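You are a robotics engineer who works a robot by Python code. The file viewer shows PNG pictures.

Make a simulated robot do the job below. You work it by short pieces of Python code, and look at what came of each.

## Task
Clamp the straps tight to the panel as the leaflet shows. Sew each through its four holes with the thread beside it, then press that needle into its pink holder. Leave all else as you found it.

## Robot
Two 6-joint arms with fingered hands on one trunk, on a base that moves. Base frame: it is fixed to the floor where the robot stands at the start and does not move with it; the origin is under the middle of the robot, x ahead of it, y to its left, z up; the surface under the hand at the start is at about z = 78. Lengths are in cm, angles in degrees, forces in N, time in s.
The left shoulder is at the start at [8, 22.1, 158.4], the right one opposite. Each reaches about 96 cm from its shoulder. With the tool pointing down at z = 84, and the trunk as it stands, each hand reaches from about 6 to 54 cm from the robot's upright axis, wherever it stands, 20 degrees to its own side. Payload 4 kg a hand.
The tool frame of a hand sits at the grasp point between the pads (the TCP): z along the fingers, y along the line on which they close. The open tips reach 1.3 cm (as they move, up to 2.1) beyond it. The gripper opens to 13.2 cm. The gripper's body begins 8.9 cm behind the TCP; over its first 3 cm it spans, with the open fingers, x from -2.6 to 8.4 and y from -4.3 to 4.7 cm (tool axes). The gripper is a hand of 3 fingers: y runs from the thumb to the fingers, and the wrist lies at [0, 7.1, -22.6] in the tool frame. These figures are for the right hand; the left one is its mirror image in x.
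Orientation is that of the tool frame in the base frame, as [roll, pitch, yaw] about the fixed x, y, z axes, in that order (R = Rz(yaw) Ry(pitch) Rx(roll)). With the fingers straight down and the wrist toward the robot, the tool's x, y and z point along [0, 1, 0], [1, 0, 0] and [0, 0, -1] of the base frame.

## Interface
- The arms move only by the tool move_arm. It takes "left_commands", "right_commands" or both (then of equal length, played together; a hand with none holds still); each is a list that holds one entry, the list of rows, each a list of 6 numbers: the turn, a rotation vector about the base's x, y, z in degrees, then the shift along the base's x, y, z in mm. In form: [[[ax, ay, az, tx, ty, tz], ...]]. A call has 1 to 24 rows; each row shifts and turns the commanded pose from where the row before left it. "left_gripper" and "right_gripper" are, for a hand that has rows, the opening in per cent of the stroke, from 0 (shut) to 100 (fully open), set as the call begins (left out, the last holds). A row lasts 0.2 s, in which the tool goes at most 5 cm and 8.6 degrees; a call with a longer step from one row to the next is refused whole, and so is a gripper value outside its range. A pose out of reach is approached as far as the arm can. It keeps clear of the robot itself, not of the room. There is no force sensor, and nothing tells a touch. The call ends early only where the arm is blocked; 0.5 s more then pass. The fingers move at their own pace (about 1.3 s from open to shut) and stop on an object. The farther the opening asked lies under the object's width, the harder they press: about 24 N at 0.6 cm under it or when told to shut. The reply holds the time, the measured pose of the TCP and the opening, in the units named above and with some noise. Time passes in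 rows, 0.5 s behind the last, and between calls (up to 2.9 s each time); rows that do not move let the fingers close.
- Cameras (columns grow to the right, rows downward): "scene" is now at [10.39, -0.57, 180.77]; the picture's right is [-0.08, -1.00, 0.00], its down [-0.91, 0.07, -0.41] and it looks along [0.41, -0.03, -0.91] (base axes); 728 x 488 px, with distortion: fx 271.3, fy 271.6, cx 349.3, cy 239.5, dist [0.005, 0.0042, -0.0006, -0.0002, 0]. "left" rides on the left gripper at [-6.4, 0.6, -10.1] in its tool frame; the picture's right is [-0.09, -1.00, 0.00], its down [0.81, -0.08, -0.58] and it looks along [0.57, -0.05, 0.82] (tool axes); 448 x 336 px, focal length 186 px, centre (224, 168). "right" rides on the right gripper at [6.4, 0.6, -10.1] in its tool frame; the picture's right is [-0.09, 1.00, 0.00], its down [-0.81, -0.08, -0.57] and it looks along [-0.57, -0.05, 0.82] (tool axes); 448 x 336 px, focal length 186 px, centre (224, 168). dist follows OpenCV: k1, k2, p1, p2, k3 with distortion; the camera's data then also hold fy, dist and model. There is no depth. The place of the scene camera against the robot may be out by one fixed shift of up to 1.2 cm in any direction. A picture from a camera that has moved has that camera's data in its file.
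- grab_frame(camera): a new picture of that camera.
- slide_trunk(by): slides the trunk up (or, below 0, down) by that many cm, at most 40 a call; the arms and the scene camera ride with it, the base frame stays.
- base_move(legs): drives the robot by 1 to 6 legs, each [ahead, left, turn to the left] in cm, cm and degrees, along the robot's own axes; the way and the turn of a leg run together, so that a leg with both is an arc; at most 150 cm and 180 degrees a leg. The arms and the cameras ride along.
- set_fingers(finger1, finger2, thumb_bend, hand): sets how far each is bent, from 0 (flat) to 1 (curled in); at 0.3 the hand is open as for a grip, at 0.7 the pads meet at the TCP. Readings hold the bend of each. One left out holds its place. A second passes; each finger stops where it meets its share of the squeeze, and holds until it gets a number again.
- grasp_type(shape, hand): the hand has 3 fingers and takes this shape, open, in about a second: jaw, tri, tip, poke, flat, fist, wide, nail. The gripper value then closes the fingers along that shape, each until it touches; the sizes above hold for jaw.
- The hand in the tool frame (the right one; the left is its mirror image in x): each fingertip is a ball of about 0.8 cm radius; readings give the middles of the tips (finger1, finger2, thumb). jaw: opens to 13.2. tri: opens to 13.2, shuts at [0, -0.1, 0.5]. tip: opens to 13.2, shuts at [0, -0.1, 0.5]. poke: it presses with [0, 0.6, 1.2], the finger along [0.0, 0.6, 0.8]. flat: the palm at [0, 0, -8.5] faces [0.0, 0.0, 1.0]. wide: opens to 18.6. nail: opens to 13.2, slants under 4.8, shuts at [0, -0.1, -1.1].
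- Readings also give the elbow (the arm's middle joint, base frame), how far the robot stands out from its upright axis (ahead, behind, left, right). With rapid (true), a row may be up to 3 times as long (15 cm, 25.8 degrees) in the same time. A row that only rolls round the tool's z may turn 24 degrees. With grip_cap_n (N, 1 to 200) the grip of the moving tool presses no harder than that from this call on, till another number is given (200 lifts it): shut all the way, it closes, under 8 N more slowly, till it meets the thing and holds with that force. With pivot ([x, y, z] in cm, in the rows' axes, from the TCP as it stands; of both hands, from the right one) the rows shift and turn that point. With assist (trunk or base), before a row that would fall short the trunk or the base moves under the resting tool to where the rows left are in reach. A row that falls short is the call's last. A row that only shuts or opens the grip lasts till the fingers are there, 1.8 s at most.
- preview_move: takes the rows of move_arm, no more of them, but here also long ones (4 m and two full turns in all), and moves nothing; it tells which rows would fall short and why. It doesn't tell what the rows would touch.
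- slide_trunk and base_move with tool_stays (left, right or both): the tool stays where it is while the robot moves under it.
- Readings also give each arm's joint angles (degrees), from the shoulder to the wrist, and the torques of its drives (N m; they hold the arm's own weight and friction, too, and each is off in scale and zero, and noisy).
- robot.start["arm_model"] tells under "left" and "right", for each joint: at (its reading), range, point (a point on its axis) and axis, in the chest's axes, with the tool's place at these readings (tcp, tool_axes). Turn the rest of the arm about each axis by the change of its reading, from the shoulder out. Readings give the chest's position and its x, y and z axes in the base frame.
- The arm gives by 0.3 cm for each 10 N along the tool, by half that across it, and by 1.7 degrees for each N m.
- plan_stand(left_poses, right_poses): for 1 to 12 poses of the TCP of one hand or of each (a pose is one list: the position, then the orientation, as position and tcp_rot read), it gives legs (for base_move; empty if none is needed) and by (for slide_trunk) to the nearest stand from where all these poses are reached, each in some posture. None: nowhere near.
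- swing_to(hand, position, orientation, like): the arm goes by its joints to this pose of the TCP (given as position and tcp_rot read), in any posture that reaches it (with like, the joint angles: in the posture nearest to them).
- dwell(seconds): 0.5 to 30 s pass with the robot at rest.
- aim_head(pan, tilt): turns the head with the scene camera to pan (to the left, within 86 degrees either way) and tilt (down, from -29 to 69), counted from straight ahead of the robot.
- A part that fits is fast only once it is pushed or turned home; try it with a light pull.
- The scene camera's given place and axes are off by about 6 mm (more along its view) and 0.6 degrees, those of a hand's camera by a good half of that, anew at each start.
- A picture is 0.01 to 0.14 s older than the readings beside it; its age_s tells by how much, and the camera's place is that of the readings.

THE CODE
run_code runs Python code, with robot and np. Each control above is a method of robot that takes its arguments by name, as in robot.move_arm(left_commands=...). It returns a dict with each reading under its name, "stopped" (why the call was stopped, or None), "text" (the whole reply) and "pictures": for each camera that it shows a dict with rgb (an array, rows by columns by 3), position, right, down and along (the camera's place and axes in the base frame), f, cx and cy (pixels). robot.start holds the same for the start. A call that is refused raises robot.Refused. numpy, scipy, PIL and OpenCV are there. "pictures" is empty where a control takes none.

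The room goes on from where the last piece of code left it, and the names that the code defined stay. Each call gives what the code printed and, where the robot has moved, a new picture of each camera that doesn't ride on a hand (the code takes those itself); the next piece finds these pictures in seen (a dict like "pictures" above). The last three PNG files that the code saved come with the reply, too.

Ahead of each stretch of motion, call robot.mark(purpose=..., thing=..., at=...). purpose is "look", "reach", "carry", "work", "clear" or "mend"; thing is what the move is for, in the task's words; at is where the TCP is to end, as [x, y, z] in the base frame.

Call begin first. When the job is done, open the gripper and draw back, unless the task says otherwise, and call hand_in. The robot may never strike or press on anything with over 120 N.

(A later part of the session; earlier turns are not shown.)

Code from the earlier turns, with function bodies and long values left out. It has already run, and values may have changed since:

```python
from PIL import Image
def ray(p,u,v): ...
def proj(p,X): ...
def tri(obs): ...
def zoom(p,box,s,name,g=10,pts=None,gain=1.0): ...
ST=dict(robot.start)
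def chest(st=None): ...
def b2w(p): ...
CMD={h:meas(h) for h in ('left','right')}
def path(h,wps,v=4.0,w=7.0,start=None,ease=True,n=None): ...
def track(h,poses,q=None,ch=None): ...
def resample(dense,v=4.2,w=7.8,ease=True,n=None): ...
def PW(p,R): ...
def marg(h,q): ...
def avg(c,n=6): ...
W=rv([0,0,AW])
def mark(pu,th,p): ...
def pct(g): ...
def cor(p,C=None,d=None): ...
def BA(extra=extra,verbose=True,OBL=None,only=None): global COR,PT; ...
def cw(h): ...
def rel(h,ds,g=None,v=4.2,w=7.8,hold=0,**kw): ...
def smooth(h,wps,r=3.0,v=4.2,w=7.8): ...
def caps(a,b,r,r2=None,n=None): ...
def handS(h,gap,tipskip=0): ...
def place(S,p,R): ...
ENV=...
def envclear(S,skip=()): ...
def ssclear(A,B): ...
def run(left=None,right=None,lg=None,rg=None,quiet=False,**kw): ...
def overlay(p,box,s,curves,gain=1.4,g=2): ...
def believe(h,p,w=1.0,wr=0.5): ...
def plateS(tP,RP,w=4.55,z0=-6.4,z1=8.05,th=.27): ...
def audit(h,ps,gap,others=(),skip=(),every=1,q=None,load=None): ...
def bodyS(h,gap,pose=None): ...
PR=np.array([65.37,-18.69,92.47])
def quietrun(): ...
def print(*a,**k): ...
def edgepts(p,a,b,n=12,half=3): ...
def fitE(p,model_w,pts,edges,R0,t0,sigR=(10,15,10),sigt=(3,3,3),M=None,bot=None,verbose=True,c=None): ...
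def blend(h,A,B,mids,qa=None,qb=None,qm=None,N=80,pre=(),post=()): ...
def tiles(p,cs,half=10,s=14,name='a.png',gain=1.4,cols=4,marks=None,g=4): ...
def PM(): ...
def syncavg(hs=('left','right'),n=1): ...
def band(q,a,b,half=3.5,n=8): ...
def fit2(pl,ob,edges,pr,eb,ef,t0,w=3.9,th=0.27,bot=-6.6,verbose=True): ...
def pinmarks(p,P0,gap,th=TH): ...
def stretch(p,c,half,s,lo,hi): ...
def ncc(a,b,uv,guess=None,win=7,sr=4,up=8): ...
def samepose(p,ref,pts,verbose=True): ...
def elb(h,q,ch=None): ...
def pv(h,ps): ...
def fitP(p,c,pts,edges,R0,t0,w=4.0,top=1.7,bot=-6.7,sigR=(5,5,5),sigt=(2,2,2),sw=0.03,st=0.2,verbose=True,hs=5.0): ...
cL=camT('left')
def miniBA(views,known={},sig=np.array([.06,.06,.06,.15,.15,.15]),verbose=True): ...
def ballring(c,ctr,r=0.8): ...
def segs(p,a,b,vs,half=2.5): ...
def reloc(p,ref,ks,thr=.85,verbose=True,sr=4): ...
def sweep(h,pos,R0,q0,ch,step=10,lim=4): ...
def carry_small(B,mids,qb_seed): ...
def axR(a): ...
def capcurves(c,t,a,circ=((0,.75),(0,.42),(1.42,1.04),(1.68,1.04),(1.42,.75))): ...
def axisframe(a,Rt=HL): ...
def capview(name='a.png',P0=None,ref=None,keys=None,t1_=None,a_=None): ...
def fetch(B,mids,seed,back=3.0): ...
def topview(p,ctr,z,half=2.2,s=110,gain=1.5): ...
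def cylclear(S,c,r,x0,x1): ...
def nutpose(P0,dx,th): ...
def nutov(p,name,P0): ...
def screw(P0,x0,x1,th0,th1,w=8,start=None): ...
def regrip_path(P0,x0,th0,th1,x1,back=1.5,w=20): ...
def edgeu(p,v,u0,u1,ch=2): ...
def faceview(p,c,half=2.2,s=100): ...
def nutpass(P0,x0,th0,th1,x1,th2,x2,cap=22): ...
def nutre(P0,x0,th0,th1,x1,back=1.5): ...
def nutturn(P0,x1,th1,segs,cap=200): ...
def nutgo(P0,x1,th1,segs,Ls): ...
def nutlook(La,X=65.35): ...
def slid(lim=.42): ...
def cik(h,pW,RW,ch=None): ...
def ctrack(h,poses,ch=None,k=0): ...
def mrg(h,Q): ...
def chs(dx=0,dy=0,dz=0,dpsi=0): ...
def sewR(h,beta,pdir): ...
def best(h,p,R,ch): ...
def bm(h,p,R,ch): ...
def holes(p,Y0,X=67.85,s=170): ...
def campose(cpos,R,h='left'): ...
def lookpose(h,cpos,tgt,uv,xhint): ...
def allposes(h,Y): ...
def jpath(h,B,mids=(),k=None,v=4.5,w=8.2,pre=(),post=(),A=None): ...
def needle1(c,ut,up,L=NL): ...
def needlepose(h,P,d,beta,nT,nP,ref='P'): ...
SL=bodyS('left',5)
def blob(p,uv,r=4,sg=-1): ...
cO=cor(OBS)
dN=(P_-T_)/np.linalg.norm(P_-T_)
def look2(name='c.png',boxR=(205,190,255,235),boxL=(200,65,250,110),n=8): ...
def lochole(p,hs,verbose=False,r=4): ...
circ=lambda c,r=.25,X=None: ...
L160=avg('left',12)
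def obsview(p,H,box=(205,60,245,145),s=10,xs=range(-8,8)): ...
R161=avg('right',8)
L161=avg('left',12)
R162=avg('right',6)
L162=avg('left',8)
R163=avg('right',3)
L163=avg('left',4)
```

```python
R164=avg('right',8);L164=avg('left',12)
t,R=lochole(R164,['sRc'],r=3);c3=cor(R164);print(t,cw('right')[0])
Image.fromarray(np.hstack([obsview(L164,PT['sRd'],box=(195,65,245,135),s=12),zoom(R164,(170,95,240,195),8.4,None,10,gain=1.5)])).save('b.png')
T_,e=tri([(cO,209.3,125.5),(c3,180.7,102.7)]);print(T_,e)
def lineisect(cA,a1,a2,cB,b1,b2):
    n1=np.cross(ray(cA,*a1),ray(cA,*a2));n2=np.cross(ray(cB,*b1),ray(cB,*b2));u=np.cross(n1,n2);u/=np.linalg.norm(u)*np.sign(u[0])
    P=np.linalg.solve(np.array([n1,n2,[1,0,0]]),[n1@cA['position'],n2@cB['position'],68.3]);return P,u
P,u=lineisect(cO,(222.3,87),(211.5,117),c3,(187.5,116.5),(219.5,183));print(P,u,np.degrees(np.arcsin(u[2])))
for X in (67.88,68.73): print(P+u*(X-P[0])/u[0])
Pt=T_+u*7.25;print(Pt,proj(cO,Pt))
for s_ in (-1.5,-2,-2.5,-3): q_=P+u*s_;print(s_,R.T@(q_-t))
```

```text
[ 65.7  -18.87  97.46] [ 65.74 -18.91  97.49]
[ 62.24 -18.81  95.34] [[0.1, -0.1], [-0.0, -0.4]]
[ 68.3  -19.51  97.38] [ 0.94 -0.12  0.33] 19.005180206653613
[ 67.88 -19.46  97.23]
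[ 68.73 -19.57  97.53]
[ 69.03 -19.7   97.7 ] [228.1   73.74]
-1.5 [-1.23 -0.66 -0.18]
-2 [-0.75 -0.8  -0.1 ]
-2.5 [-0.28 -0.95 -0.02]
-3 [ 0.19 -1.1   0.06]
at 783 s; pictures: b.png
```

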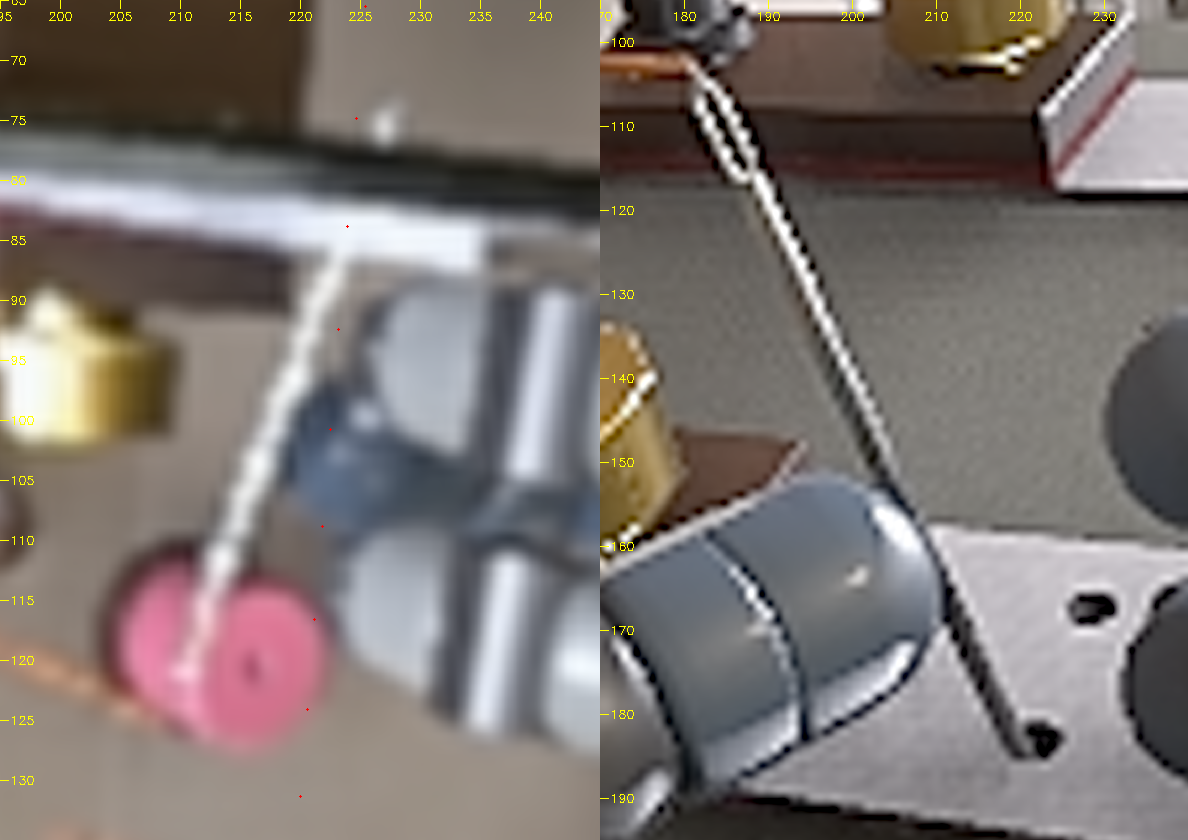

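```python
believe('right',R164)
uN=u.copy();tQ=np.array([-2.02,0.85,-1.22])
def pushpose(h,Pc,d,beta,tq=None):
    tq=tQ if tq is None else tq;return needlepose(h,Pc,d,beta,tq,tq+[np.sign(tq[0]),0,0],ref='T')
pl_,Rl=cw('right');zt=Rl[:,2]
Bp=pushpose('right',T_-.7*uN,uN,-72)
wps=[(pl_-zt*1.0+[-.3,0,-.1],Rl),(Bp[0]-Bp[1][:,2]*2.2+uN*.6,Bp[1]),(Bp[0]-Bp[1][:,2]*1.2-uN*.1,Bp[1]),Bp]
pr=smooth('right',wps,r=.8,v=1.3,w=6);print(len(pr))
Q,E=track('right',pr);print(Q[[0,-1]].round(),min(marg('right',q) for q in Q))
def nailS(h,gap):
    y=gap/2+.8 if gap>0 else .5;S=[]
    for x,sg in ((1.2,1),(-1.2,1),(0,-1)):
        P=[(x,sg*3.3,-8.6),(x,sg*(y+3.4),-4.6),(x,sg*(y+2.3),-1.6),(x,sg*y,-1.15)];S+=caps(P[0],P[1],1.15)+caps(P[1],P[2],1.1,.95)+caps(P[2],P[3],.9,.82)
    H=handS('right',gap);S=np.vstack([np.array(S),H[H[:,2]<-8.7]])
    if h=='left': S[:,0]*=-1
    return S
NS=np.array([np.r_[T_+uN*s,.12] for s in np.linspace(0,5.5,30)]+[np.r_[T_-[0,0,s],.1] for s in np.linspace(0,10,30)])
for p_,R_ in pr:
    S=place(nailS('right',.6),b2w(p_),W.T@R_);print(b2w(p_).round(1),round(ssclear(S,NS),2),envclear(S))
```

```text
9
[[   5.   22.   88.   34. -108.  -79.]
 [   4.    4.  103.   34.  -86.  -88.]] 7.366327827606895
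[ 65.5 -19.4  97.6] 0.7 (np.float64(-0.004065459948809247), 'strapR')
[ 64.6 -19.8  97.2] 1.18 (np.float64(1.07089643929191), 'strapR')
[ 63.6 -19.8  96.5] 1.27 (np.float64(1.5844208683319008), 'nutR')
[ 62.7 -19.8  95.8] 1.24 (np.float64(2.0618611549729664), 'nutR')
[ 61.7 -19.8  95.1] 1.2 (np.float64(2.7713224738650633), 'nutR')
[ 60.8 -19.7  94.5] 1.2 (np.float64(3.487511988597408), 'nutR')
[ 60.  -19.2  93.9] 1.13 (np.float64(3.8727942842715857), 'nutR')
[ 60.  -18.1  93.5] 0.73 (np.float64(3.6668781309257534), 'nutR')
[ 60.2 -17.6  93.4] 0.6 (np.float64(3.477429805702152), 'nutR')
at 783 s; pictures: none, as the robot has not moved
```

```python
mark('work','right needle',Bp[0])
run(right=pr[:3],quiet=True);run(right=pr[3:]+[pr[-1]],rg=0,grip_cap_n=5)
R165=avg('right',6);L165=avg('left',10);print(ST['right_fingertips'])
Image.fromarray(np.hstack([obsview(L165,PT['sRd'],box=(185,65,255,165),s=8),zoom(R165,(180,110,280,240),800/130,None,10,gain=1.5)[:800]])).save('b.png')
```

```text
t 786.3
right W [ 60.06 -17.64  93.36] err [-0.12 -0.06 -0.02] rot err [-0.07  0.19  0.16] gap 0.0 q [  4.    3.8 103.9  33.6 -86.8 -87.5]
[[1.19, 0.5, -1.16], [-1.09, 0.48, -1.22], [-0.05, -0.49, -1.34]]
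at 787 s; pictures: scene, b.png
```

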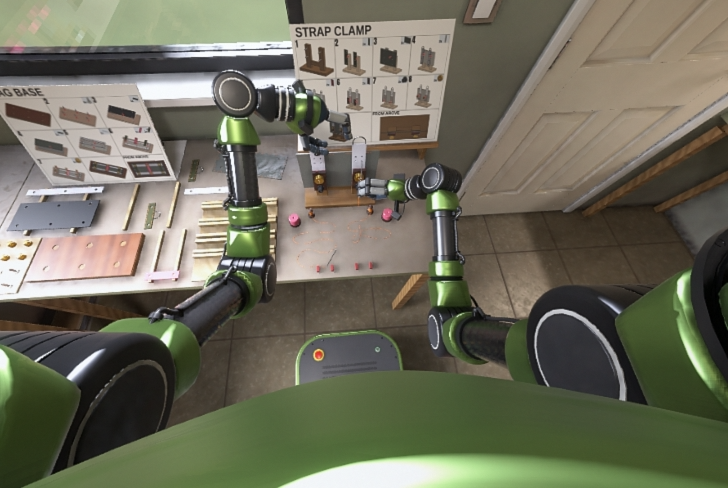

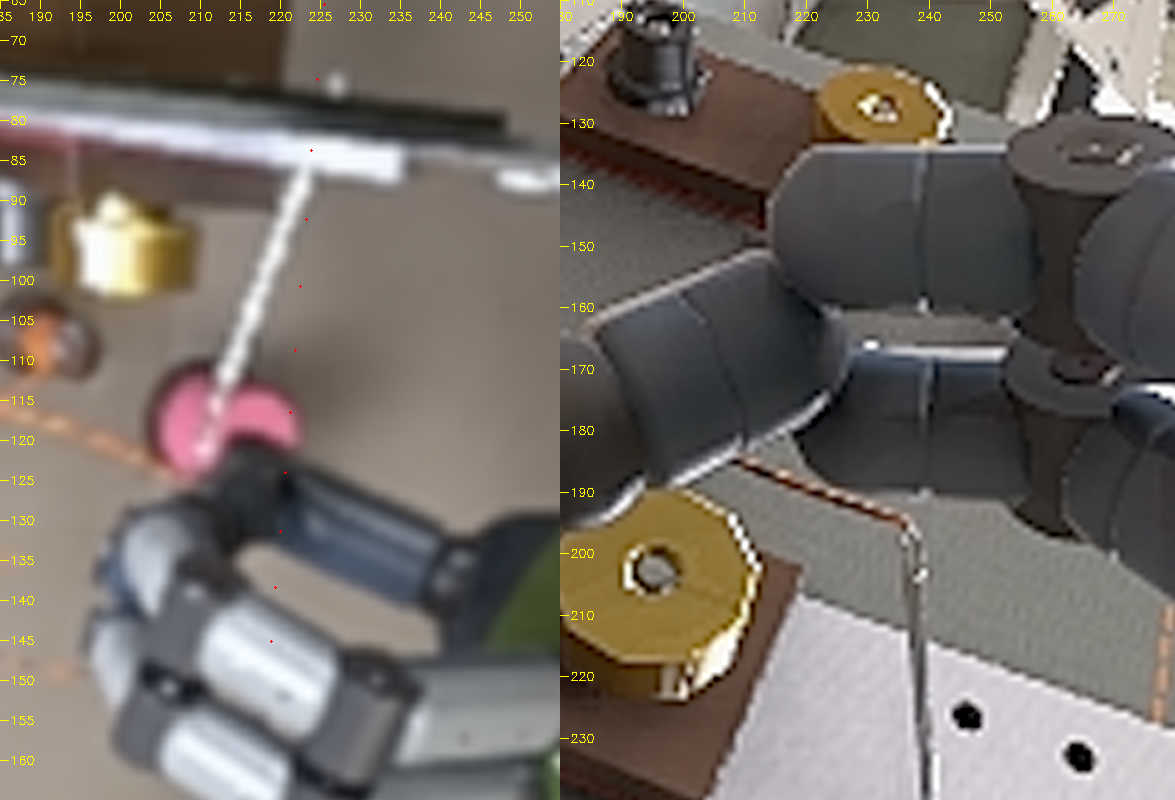

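```python
t,R=lochole(R165,['sRa','sRc'],r=3);c3=cor(R165);T_,e=tri([(cO,209.3,125.5),(c3,236.3,194)]);print(t,T_,e,'tail in tool',R.T@(T_-t))
believe('right',R165)
def droopline(Hf,a,slope,yaw=-.10,sgn=1):
    """tail position at distance a before the face, on a line through the middle of the stack"""
    m=Hf+[sgn*.43,0,0];return m-np.array([sgn,yaw,slope])*(a+.43)
Hm=np.array([67.88,-19.51,97.38])
print(droopline(Hm,5.64,.336,-.115))
d1=droopline(Hm,3.8,.30,-.115)-droopline(Hm,5.64,.336,-.115)
q=R.T@(T_-t);gap=-q[0]-2.02;fix=R@np.array([0,q[1]-tQ[1]-.1,q[2]-tQ[2]]);print(gap,fix,d1)
mark('work','right needle',cw('right')[0]+uN*gap+d1)
pl_,Rl=cw('right')
ps=path('right',[PW(pl_+fix+uN*(gap-.1),Rl)],v=.35)
ps+=path('right',[PW(pl_+fix+uN*gap+d1,Rl)],v=.35,start=ps[-1])
run(right=ps+[ps[-1]])
R166=avg('right',4);L166=avg('left',8)
rel('right',[-uN*.45],hold=3)
R167=avg('right',4);L167=avg('left',8)
Image.fromarray(np.hstack([obsview(L166,PT['sRd'],box=(190,45,245,145),s=8),obsview(L167,PT['sRd'],box=(190,45,245,145),s=8),zoom(R167,(205,160,265,260),8,None,10,gain=1.5)[:800]])).save('b.png')
```

```text
[ 60.07 -17.63  93.36] [ 62.16 -18.81  95.25] [[-0.3, 0.2], [-0.1, 0.8]] tail in tool [-2.72  0.79 -1.15]
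[ 62.24 -18.81  95.34]
0.6955413849693617 [ 0.06  0.02 -0.16] [ 1.84 -0.21  0.77]
t 788.8
right W [ 62.66 -17.96  94.21] err [ 0.04 -0.05  0.02] rot err [-0.02  0.17  0.03] gap 0.0 q [  4.2   7.7 100.3  33.6 -87.3 -87.4]
t 789.9
right W [ 62.24 -17.85  93.94] err [ 0.05  0.   -0.11] rot err [-0.11  0.18 -0.03] gap 0.0 q [  4.2   7.2 100.8  33.6 -87.2 -87.4]
at 790 s; pictures: scene, b.png
```

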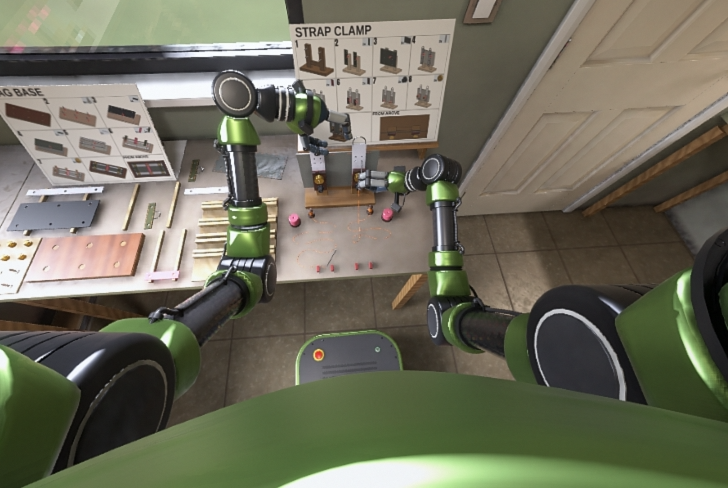

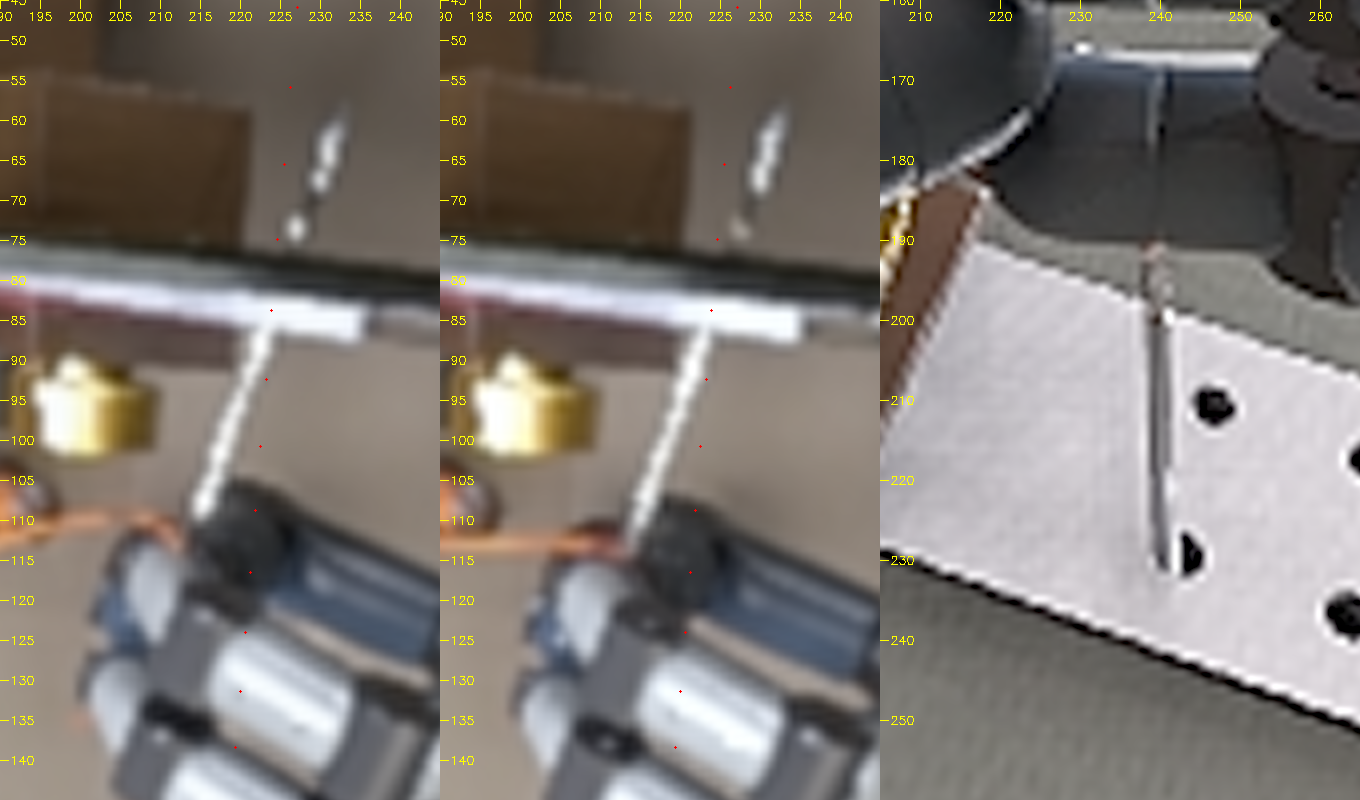

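```python
R168=avg('right',6);L168=avg('left',8);print(ncc(L167,L168,[(231,63)],win=5))
t,R=lochole(R168,['sRa','sRb','sRc'],r=3);print(t,cw('right')[0]);believe('right',R168)
tq=np.array([-2.02,0.95,-1.22])
den=[]
for a_,sl in ((4.25,.32),(3.8,.31),(3.0,.27),(2.05,.2)):
    pit=np.interp(a_,[2.05,4.0],[3,19]);dd=np.array([np.cos(np.radians(pit)),-.1,np.sin(np.radians(pit))])
    den.append(pushpose('right',droopline(Hm,a_,sl,-.11),dd,-70,tq))
print(den[0][0])
for p_,R_ in den:
    S=place(nailS('right',0),p_,R_);print(p_.round(2),round(cylclear(S,PR,1.42,65.3,66.8),2),envclear(S,('nutR','pinRu')),round(bm('right',p_,R_,chest())))
```

```text
[[231.62  61.25   0.89]]
[ 62.23 -17.85  93.99] [ 62.2  -17.85  94.05]
[ 62.23 -17.96  94.03]
[ 62.23 -17.96  94.03] 1.68 (np.float64(2.966896246337783), 'stackR') 27
[ 62.63 -18.01  94.25] 1.35 (np.float64(2.6012157148036343), 'stackR') 25
[ 63.23 -18.11  94.81] 1.02 (np.float64(2.115378607021228), 'stackR') 19
[ 63.97 -18.22  95.47] 0.7 (np.float64(1.7048473245641091), 'strapR') 12
at 793 s; pictures: none, as the robot has not moved
```

```python
ps=resample([CMD['right']]+[PW(*x) for x in den[1:]],v=.35,w=4)
mark('work','right needle',den[-1][0])
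run(right=ps+[ps[-1]])
R169=avg('right',4);L169=avg('left',8)
Image.fromarray(np.hstack([obsview(L168,PT['sRd'],box=(195,30,245,130),s=8),obsview(L169,PT['sRd'],box=(195,30,245,130),s=8),zoom(R169,(205,140,275,240),8,None,10,gain=1.5)[:800]])).save('b.png')
```

```text
t 795.2
right W [ 63.95 -18.28  95.4 ] err [-0.02 -0.06 -0.07] rot err [ 0.09 -0.37 -0.18] gap 0.0 q [   3.5   16.6   94.4   31.1 -103.6  -78.3]
at 795 s; pictures: scene, b.png
```

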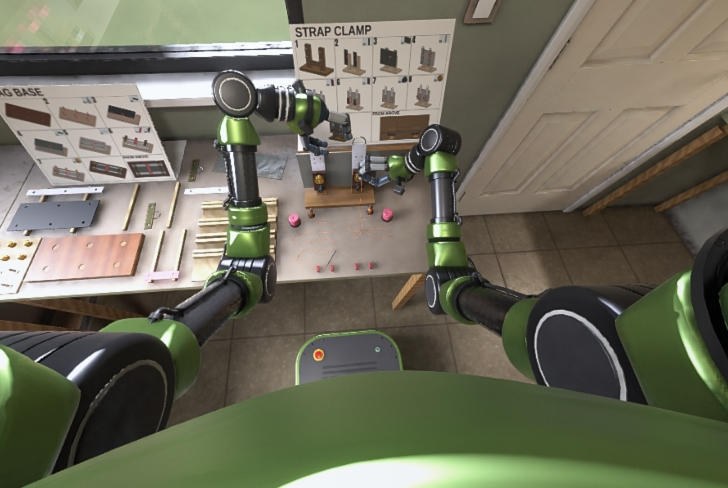

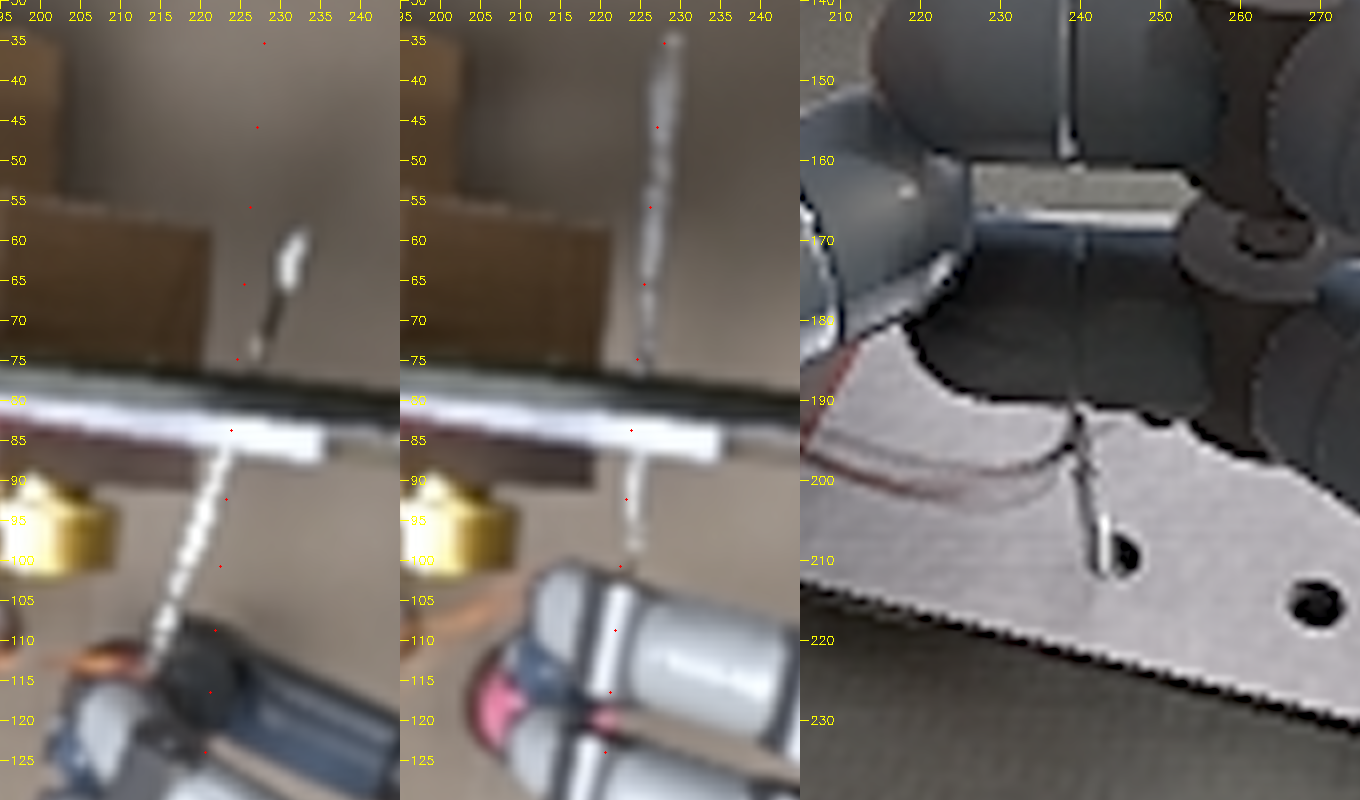

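```python
def recvpose(h,Pn,d,beta,zn=-.72,yn=0.):
    """tool pose with the needle's line through Pn (at the thumb), pointing along d"""
    s=-1 if h=='right' else 1;q=np.array([0,yn,zn]);return needlepose(h,Pn,d,beta,q,q+[s,0,0],ref='T')
Bf=recvpose('right',(71.1,-19.62,97.45),(1,-.01,0),-66);Bh=(Bf[0]-Bf[1][:,2]*2.2+[.1,0,0],Bf[1])
pl_,Rl=cw('right')
wps=[(pl_+[-.9,-.2,0],Rl),(pl_+[-.7,-4,1.3],Rl),(np.array([65,-27.3,99.5]),Bf[1]),(np.array([71.6,-27.3,100]),Bf[1]),Bh]
pr=smooth('right',wps,r=2.5,v=2.6,w=6);print(len(pr))
Q,E=track('right',pr);print(Q[[0,-1]].round(),min(marg('right',q) for q in Q))
ENV['strapR']=((67.85,-20.6,85.8),(68.2,-16.5,107.4));ENV['strapL']=((67.85,-8.9,85.8),(68.2,-4.8,107.4));ENV['stackR']=((66.85,-20.7,85.6),(68.2,-16.7,94.4));ENV['stackL']=((66.85,-8.7,85.6),(68.2,-4.7,94.4))
def aud2(h,ps,gap,others=()):
    for p_,R_ in ps:
        S=place(nailS(h,gap),b2w(p_),W.T@R_);e=envclear(S);print(b2w(p_).round(1),'%.2f %s'%e,[round(ssclear(S,o),1) for o in others],end=' | ')
    print()
aud2('right',pr+[PW(*Bf)],1.8,[SL]);print(bm('right',*Bf,chest()))
```

```text
10
[[   4.   16.   95.   31. -105.  -79.]
 [   5.   34.   74.   27. -107.  -85.]] 0.0
[ 63.2 -18.9  95.7] 1.43 nutR [np.float64(8.9)] | [ 63.3 -21.3  96.5] 2.80 strapR [np.float64(9.9)] | [ 63.7 -23.5  97.5] 2.51 panelJ [np.float64(10.6)] | [ 64.4 -25.6  98.6] 2.19 panelJ [np.float64(11.3)] | [ 66.1 -27.1  99.5] 2.46 panelJ [np.float64(12.0)] | [ 68.5 -27.3  99.8] 2.70 panelJ [np.float64(12.5)] | [ 70.9 -26.8  99.8] 2.31 panelJ [np.float64(12.8)] | [ 71.4 -24.5  99.1] 1.01 panelJ [np.float64(11.7)] | [ 71.3 -22.2  98.4] 0.75 panelJ [np.float64(10.5)] | [ 71.2 -21.   98.1] 0.41 stripR [np.float64(9.9)] | [ 71.1 -19.   97.2] 0.16 postR [np.float64(9.2)] | 
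9.808322977791292
at 795 s; pictures: none, as the robot has not moved
```

```python
Rm=sewR('right',-77,[1,0,0])
wps=[(pl_+[-.9,-.2,0],Rl),(pl_+[-.7,-4,.8],Rm),(np.array([65,-27.3,98]),Rm),(np.array([71.6,-27.3,99.3]),sewR('right',-70,[1,0,0])),Bh]
pr=smooth('right',wps,r=2.5,v=2.6,w=6);Q,E=track('right',pr);print(min(marg('right',q) for q in Q))
mark('reach','right needle',Bh[0])
run(right=pr+[pr[-1]],rg=pct(1.8))
R170=avg('right',8);L170=avg('left',10);print(ST['right_fingertips'])
Image.fromarray(np.hstack([obsview(L170,PT['sRd'],box=(195,10,275,120),s=7),zoom(R170,(170,110,290,230),770/120,None,10,gain=1.3)[:770]])).save('b.png')
Image.fromarray(zoom(R170,(0,0,448,336),2,None,50,gain=1.1)).save('a.png')
```

```text
3.689069939102737
t 798.1
right W [ 71.32 -21.09  97.96] err [ 0.14 -0.12 -0.09] rot err [ 0.39  0.05 -0.03] gap 1.77 q [   4.9   33.5   74.4   27.7 -107.6  -85. ]
[[1.19, 1.65, -1.13], [-1.2, 1.76, -1.08], [0.01, -1.83, -1.28]]
at 798 s; pictures: scene, b.png, a.png
```

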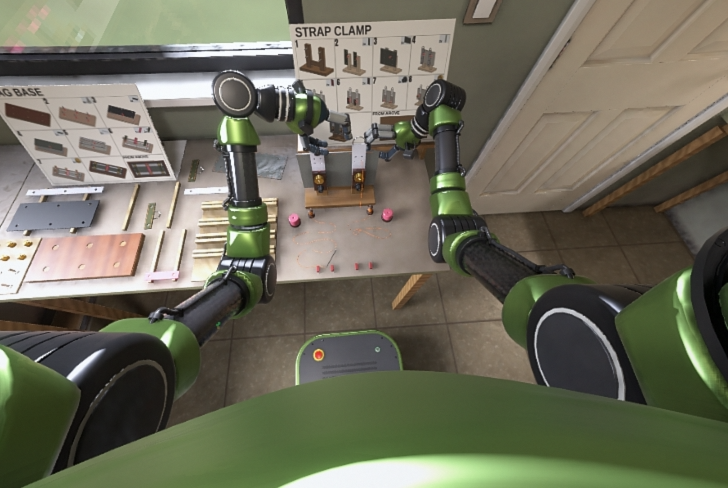

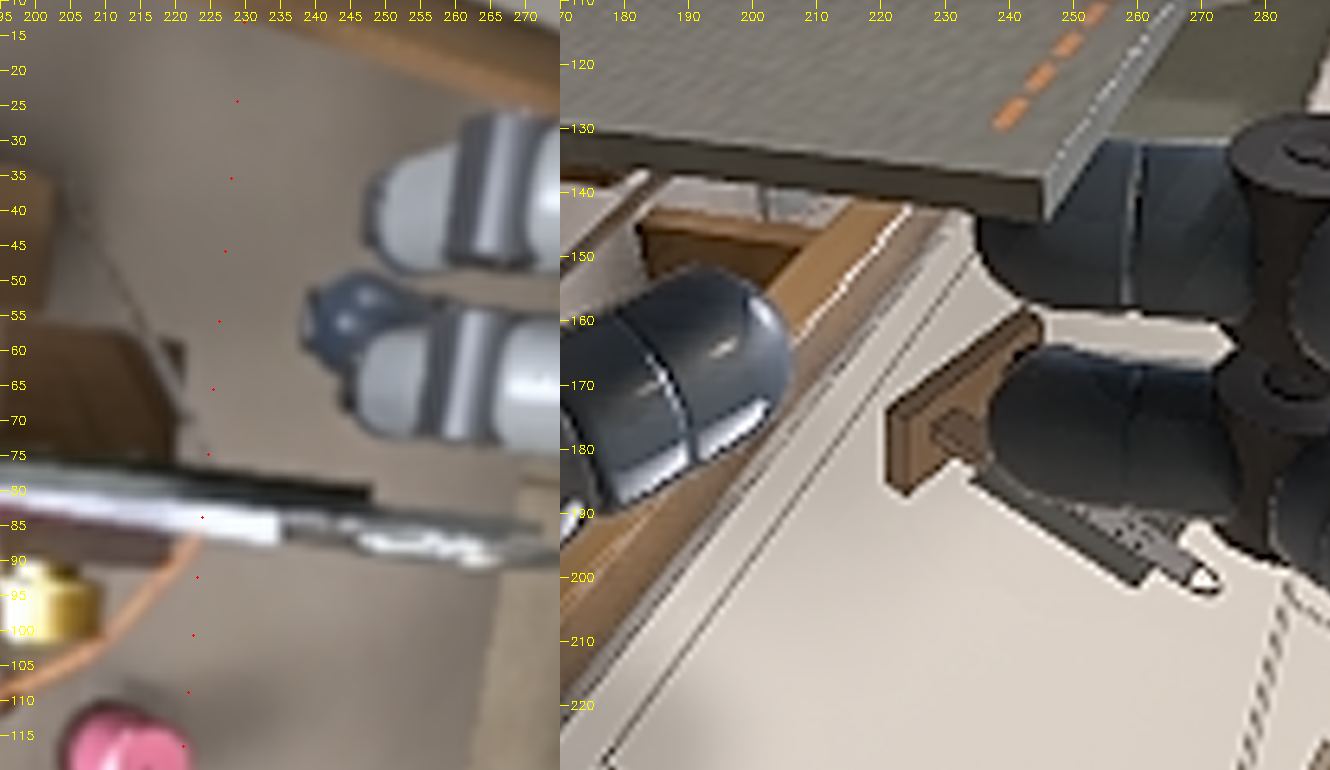

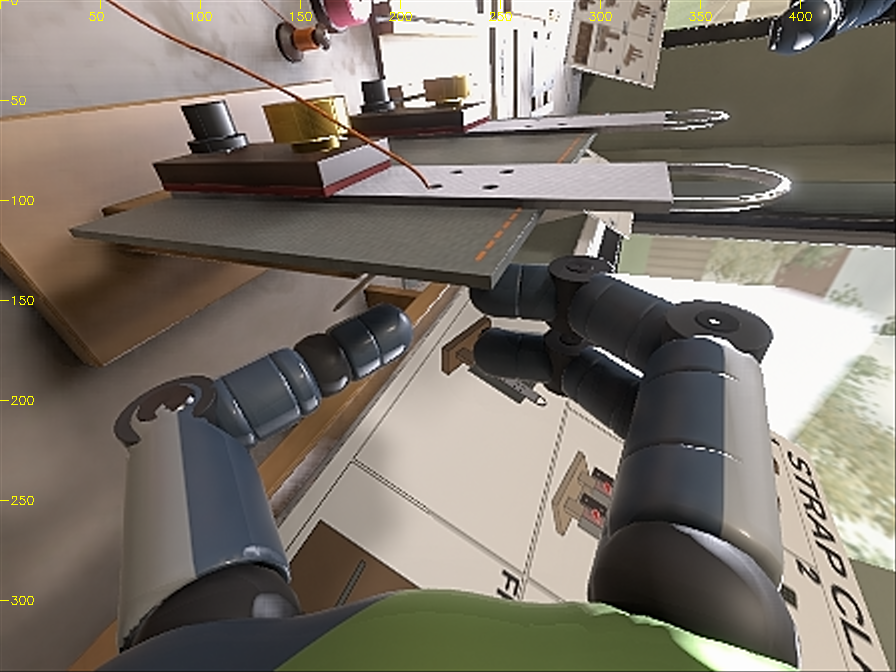

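```python
R171=avg('right',10);L171=avg('left',16)
Image.fromarray(np.hstack([zoom(L171,(190,20,240,90),11,None,5,gain=1.8),zoom(R171,(150,120,200,170),770/50,None,5,gain=1.3)[:770]])).save('b.png')
t,R=lochole(R171,['sRa','sRb','sRc'],r=4,verbose=True);c3=cor(R171);print(t)
```

```text
locate [ 0.05  0.02  0.04  0.02  0.02 -0.05] res px [-0.1  0.7 -0.  -0.4  0.3 -0. ]
[ 71.38 -21.08  98.01]
at 802 s; pictures: b.png
```

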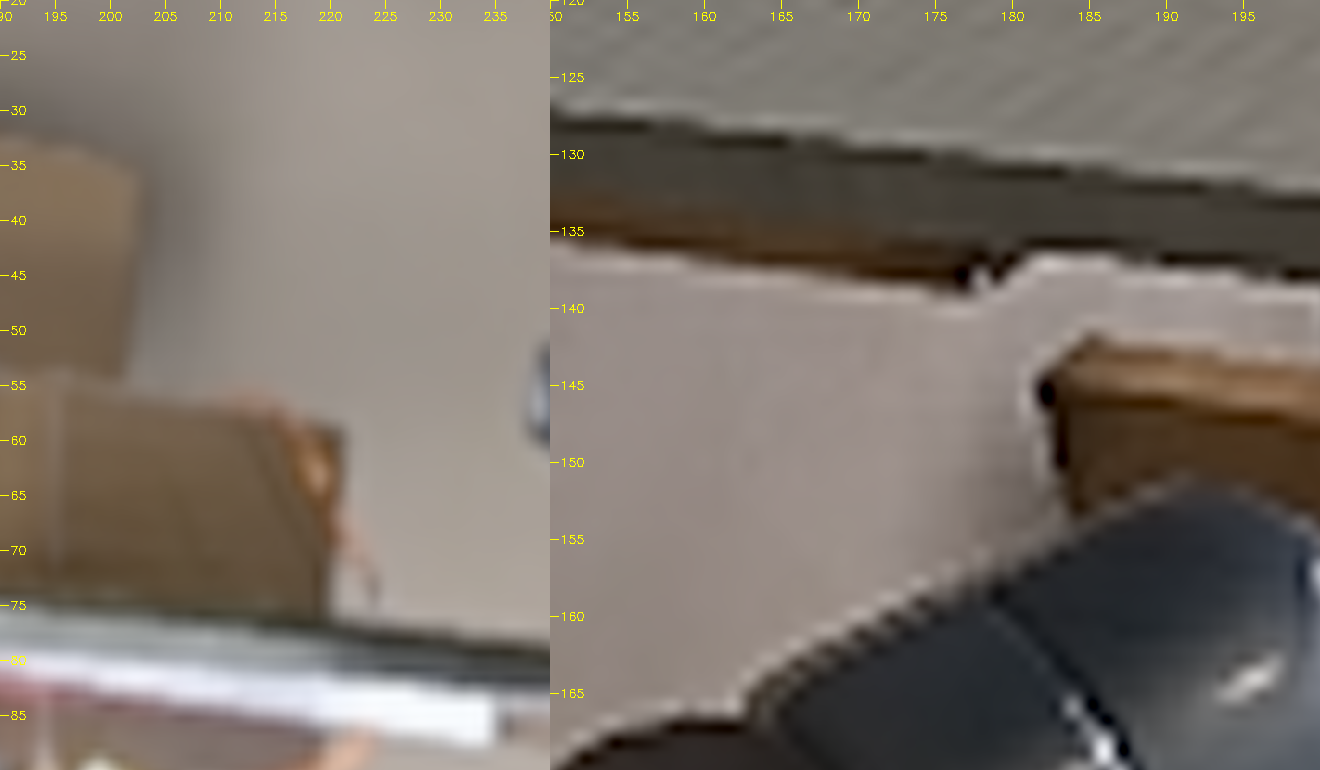

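```python
R172=avg('right',10);L172=avg('left',16)
Image.fromarray(zoom(L172,(130,0,260,130),7,None,10,gain=1.8)).save('b.png')
Image.fromarray(zoom(R172,(0,0,240,220),4.4,None,20,gain=1.4)).save('a.png')
```

```text
at 805 s; pictures: b.png, a.png
```

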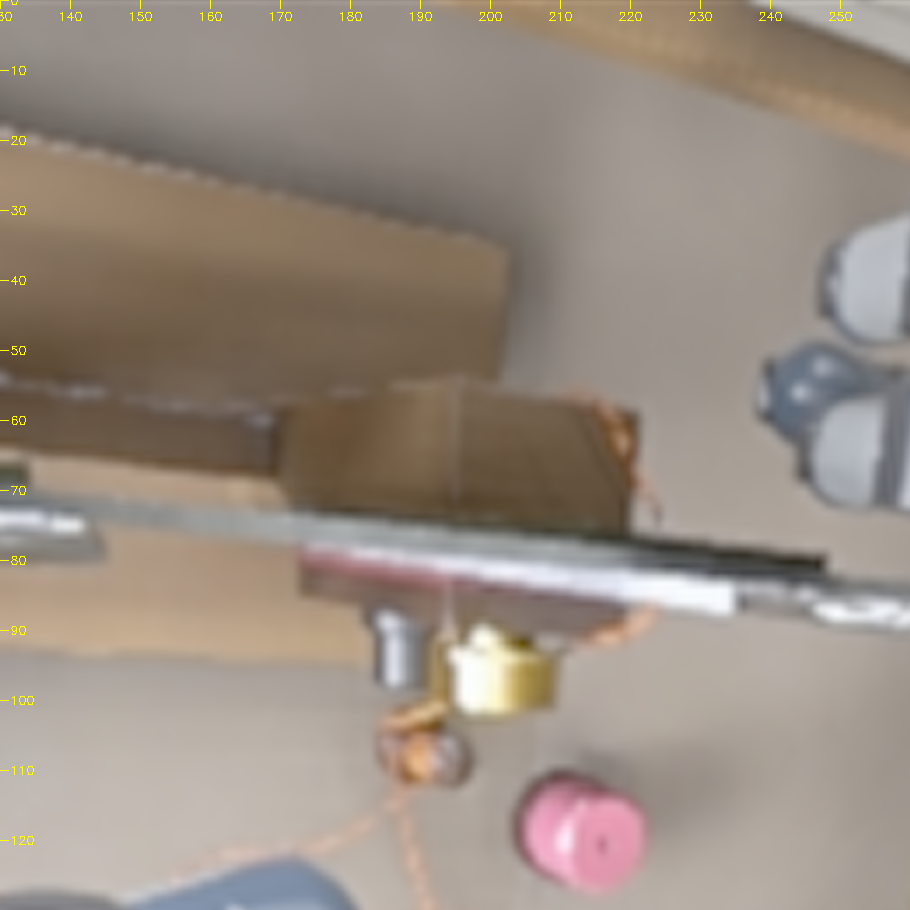

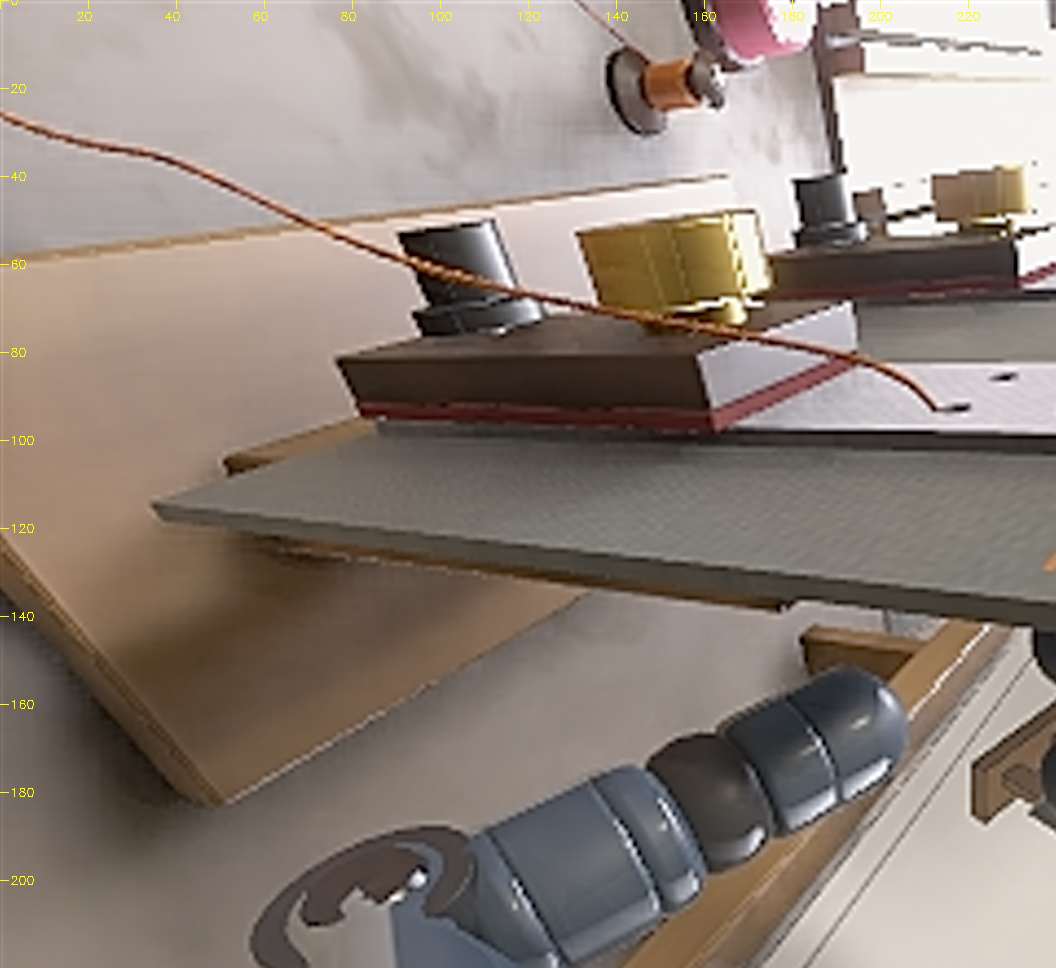

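```python
def HR_(h,beta):
    """the helper hand's orientation: camera on the far side of the jig"""
    return sewR(h,beta,[-1,0,0])
print(HR_('left',25))
LH=(np.array([72.6,-16.5,103.0]),HR_('left',25));print(best('left',*LH,chest()))
pl_,Rl=cw('left');pr_,Rr=cw('right')
pL=smooth('left',[(np.array([66,-12.5,112]),Rl),(np.array([71.8,-13.5,111.5]),LH[1]),LH],r=3,v=2.6,w=6)
RP_=(np.array([71.5,-30.5,100.5]),sewR('right',-76,[1,0,0]))
pR=smooth('right',[RP_],v=2,w=5)
audit('left',pL,2.0,others=[place(nailS('right',1.8),*RP_)]);Q,E=track('left',pL);print(min(marg('left',q) for q in Q))
cL2=dict(cL);cL2['position']=LH[0]+LH[1]@cL['position'];print(cL2['position'])
```

```text
[[-1.    0.    0.  ]
 [ 0.    0.91 -0.42]
 [ 0.   -0.42 -0.91]]
[-10, 42, 71, 64, -91, 115] m23 | [-10, 42, 71, -116, 91, -65] m23
[ 64.5 -12.2 110.4] [ -6.  28. 106.  67. -94. 127.]  env 2.4 strapL [17.3] 
[ 66.5 -12.6 111.7] [ -6.  33. 101.  67. -95. 127.]  env 2.8 strapL [16.9] 
[ 68.9 -13.  111.7] [ -7.  38.  92.  67. -97. 127.]  env 2.9 strapL [16.2] 
[ 71.1 -13.6 110.9] [ -8.  43.  83.  66. -98. 125.]  env 2.9 strapL [15.2] 
[ 72.  -14.4 108.8] [ -9.  44.  78.  65. -97. 122.]  env 2.5 strapL [13.7] 
[ 72.3 -15.3 106.5] [ -9.  43.  75.  64. -95. 119.]  env 1.9 strapL [12.1] 
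[ 72.5 -16.1 104.2] [-10.  42.  73.  64. -93. 116.]  env 2.1 strapL [10.8] 
[ 72.6 -16.5 103. ] [-10.  42.  71.  63. -92. 115.]  env 2.2 panelJ [10.3] 
17.0641120564446
[ 79.12 -11.86 112.16]
at 805 s; pictures: none, as the robot has not moved
```

```python
import inspect
pS=avg('scene',4);pl=avg('left',4);pr=avg('right',4)
zoom(pS,(0,0,728,488),1.5,'a.png',50);zoom(pl,(0,0,448,336),2.4,'b.png',50,gain=1.2);zoom(pr,(0,0,448,336),2.4,'c.png',50,gain=1.2)
print(cw('left'),cw('right'));print(LH,RP_)
for p_,R_ in pL: print(b2w(p_).round(1),end=' ')
print()
for p_,R_ in pR: print(b2w(p_).round(1),end=' ')
```

```text
(array([ 63.62, -11.99, 109.51]), array([[-0.99, -0.  ,  0.17],
       [-0.09,  0.86, -0.5 ],
       [-0.14, -0.51, -0.85]])) (array([ 71.19, -20.97,  98.05]), array([[-1.  ,  0.  ,  0.01],
       [ 0.01,  0.41,  0.91],
       [ 0.  ,  0.91, -0.41]]))
(array([ 72.6, -16.5, 103. ]), array([[-1.  ,  0.  ,  0.  ],
       [ 0.  ,  0.91, -0.42],
       [ 0.  , -0.42, -0.91]])) (array([ 71.5, -30.5, 100.5]), array([[-1.  ,  0.  ,  0.  ],
       [-0.  ,  0.24,  0.97],
       [ 0.  ,  0.97, -0.24]]))
[ 64.5 -12.2 110.4] [ 66.5 -12.6 111.7] [ 68.9 -13.  111.7] [ 71.1 -13.6 110.9] [ 72.  -14.4 108.8] [ 72.3 -15.3 106.5] [ 72.5 -16.1 104.2] [ 72.6 -16.5 103. ] 
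[ 71.2 -21.9  98.3] [ 71.3 -23.8  98.8] [ 71.3 -25.7  99.3] [ 71.4 -27.6  99.8] [ 71.5 -29.5 100.3] [ 71.5 -30.5 100.5]
at 808 s; pictures: a.png, b.png, c.png
```

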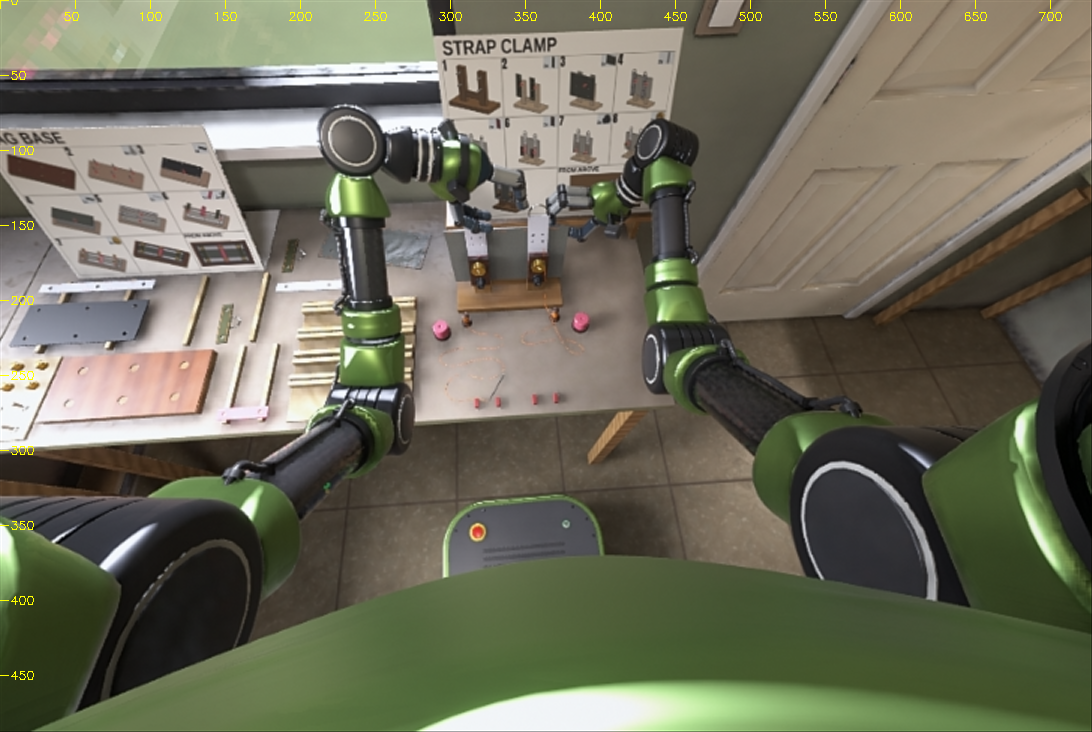

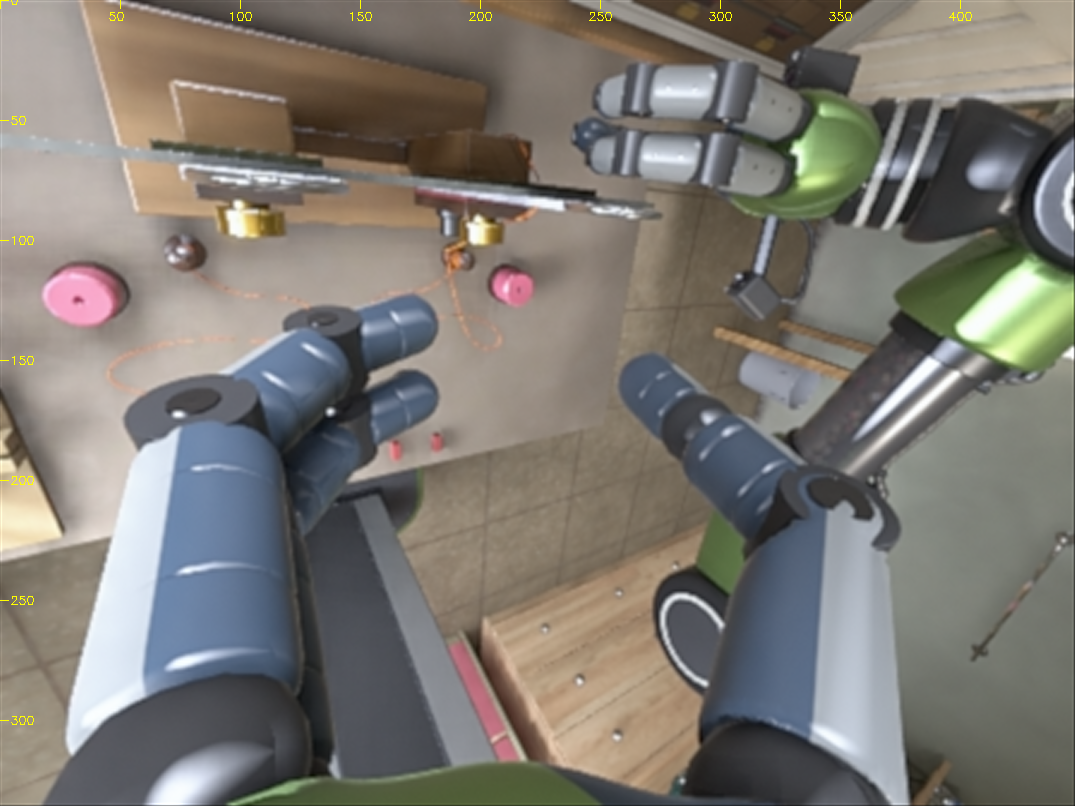

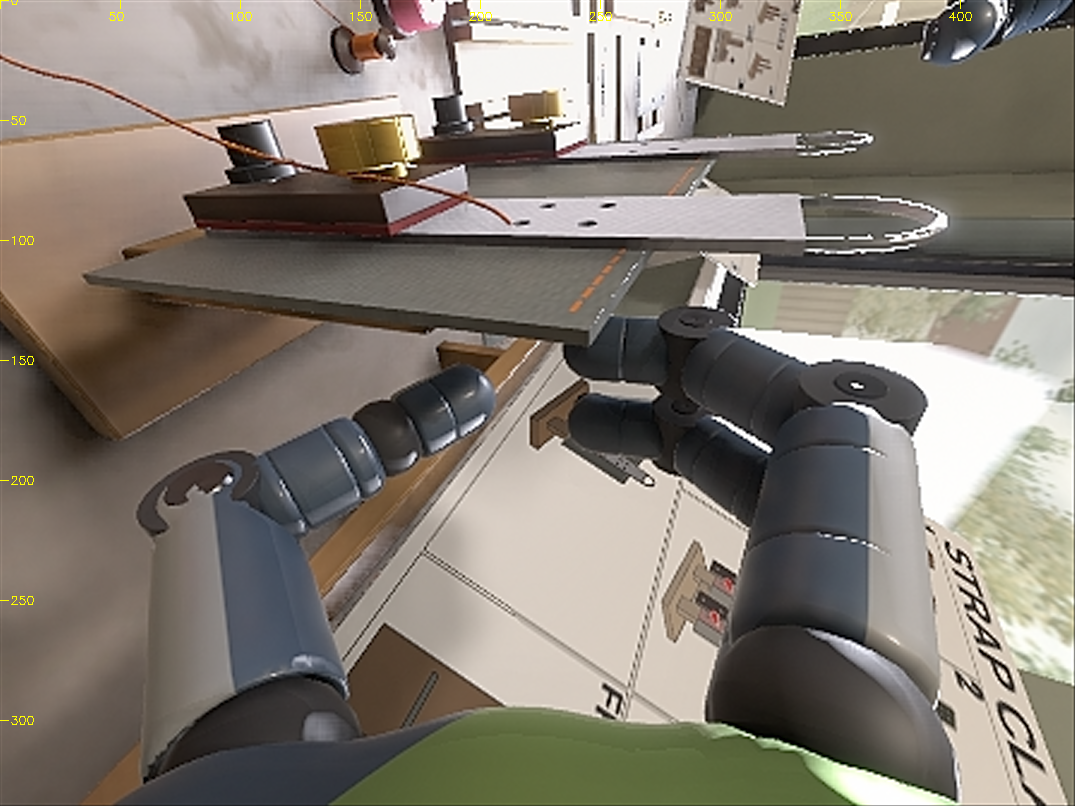

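```python
mark('mend','right needle',LH[0])
run(left=pL,right=pR,lg=pct(2.0))
pl=avg('left',6);pr=avg('right',6);pS=avg('scene',4)
zoom(pl,(0,0,448,336),2.4,'b.png',50,gain=1.3);zoom(pr,(0,0,448,336),2.4,'c.png',50,gain=1.2)
```

```text
t 810.9
left W [ 72.73 -16.62 102.99] err [ 0.13 -0.12 -0.01] rot err [ 0.11 -0.03 -0.07] gap 1.96 q [-10.6  41.1  72.9  63.2 -91.7 115.5]
right W [ 71.64 -30.5  100.4 ] err [ 0.14  0.   -0.1 ] rot err [ 0.19 -0.11 -0.27] gap 1.77 q [  16.3   37.2   66.7   37.3 -110.   -94.2]
at 811 s; pictures: scene, b.png, c.png
```

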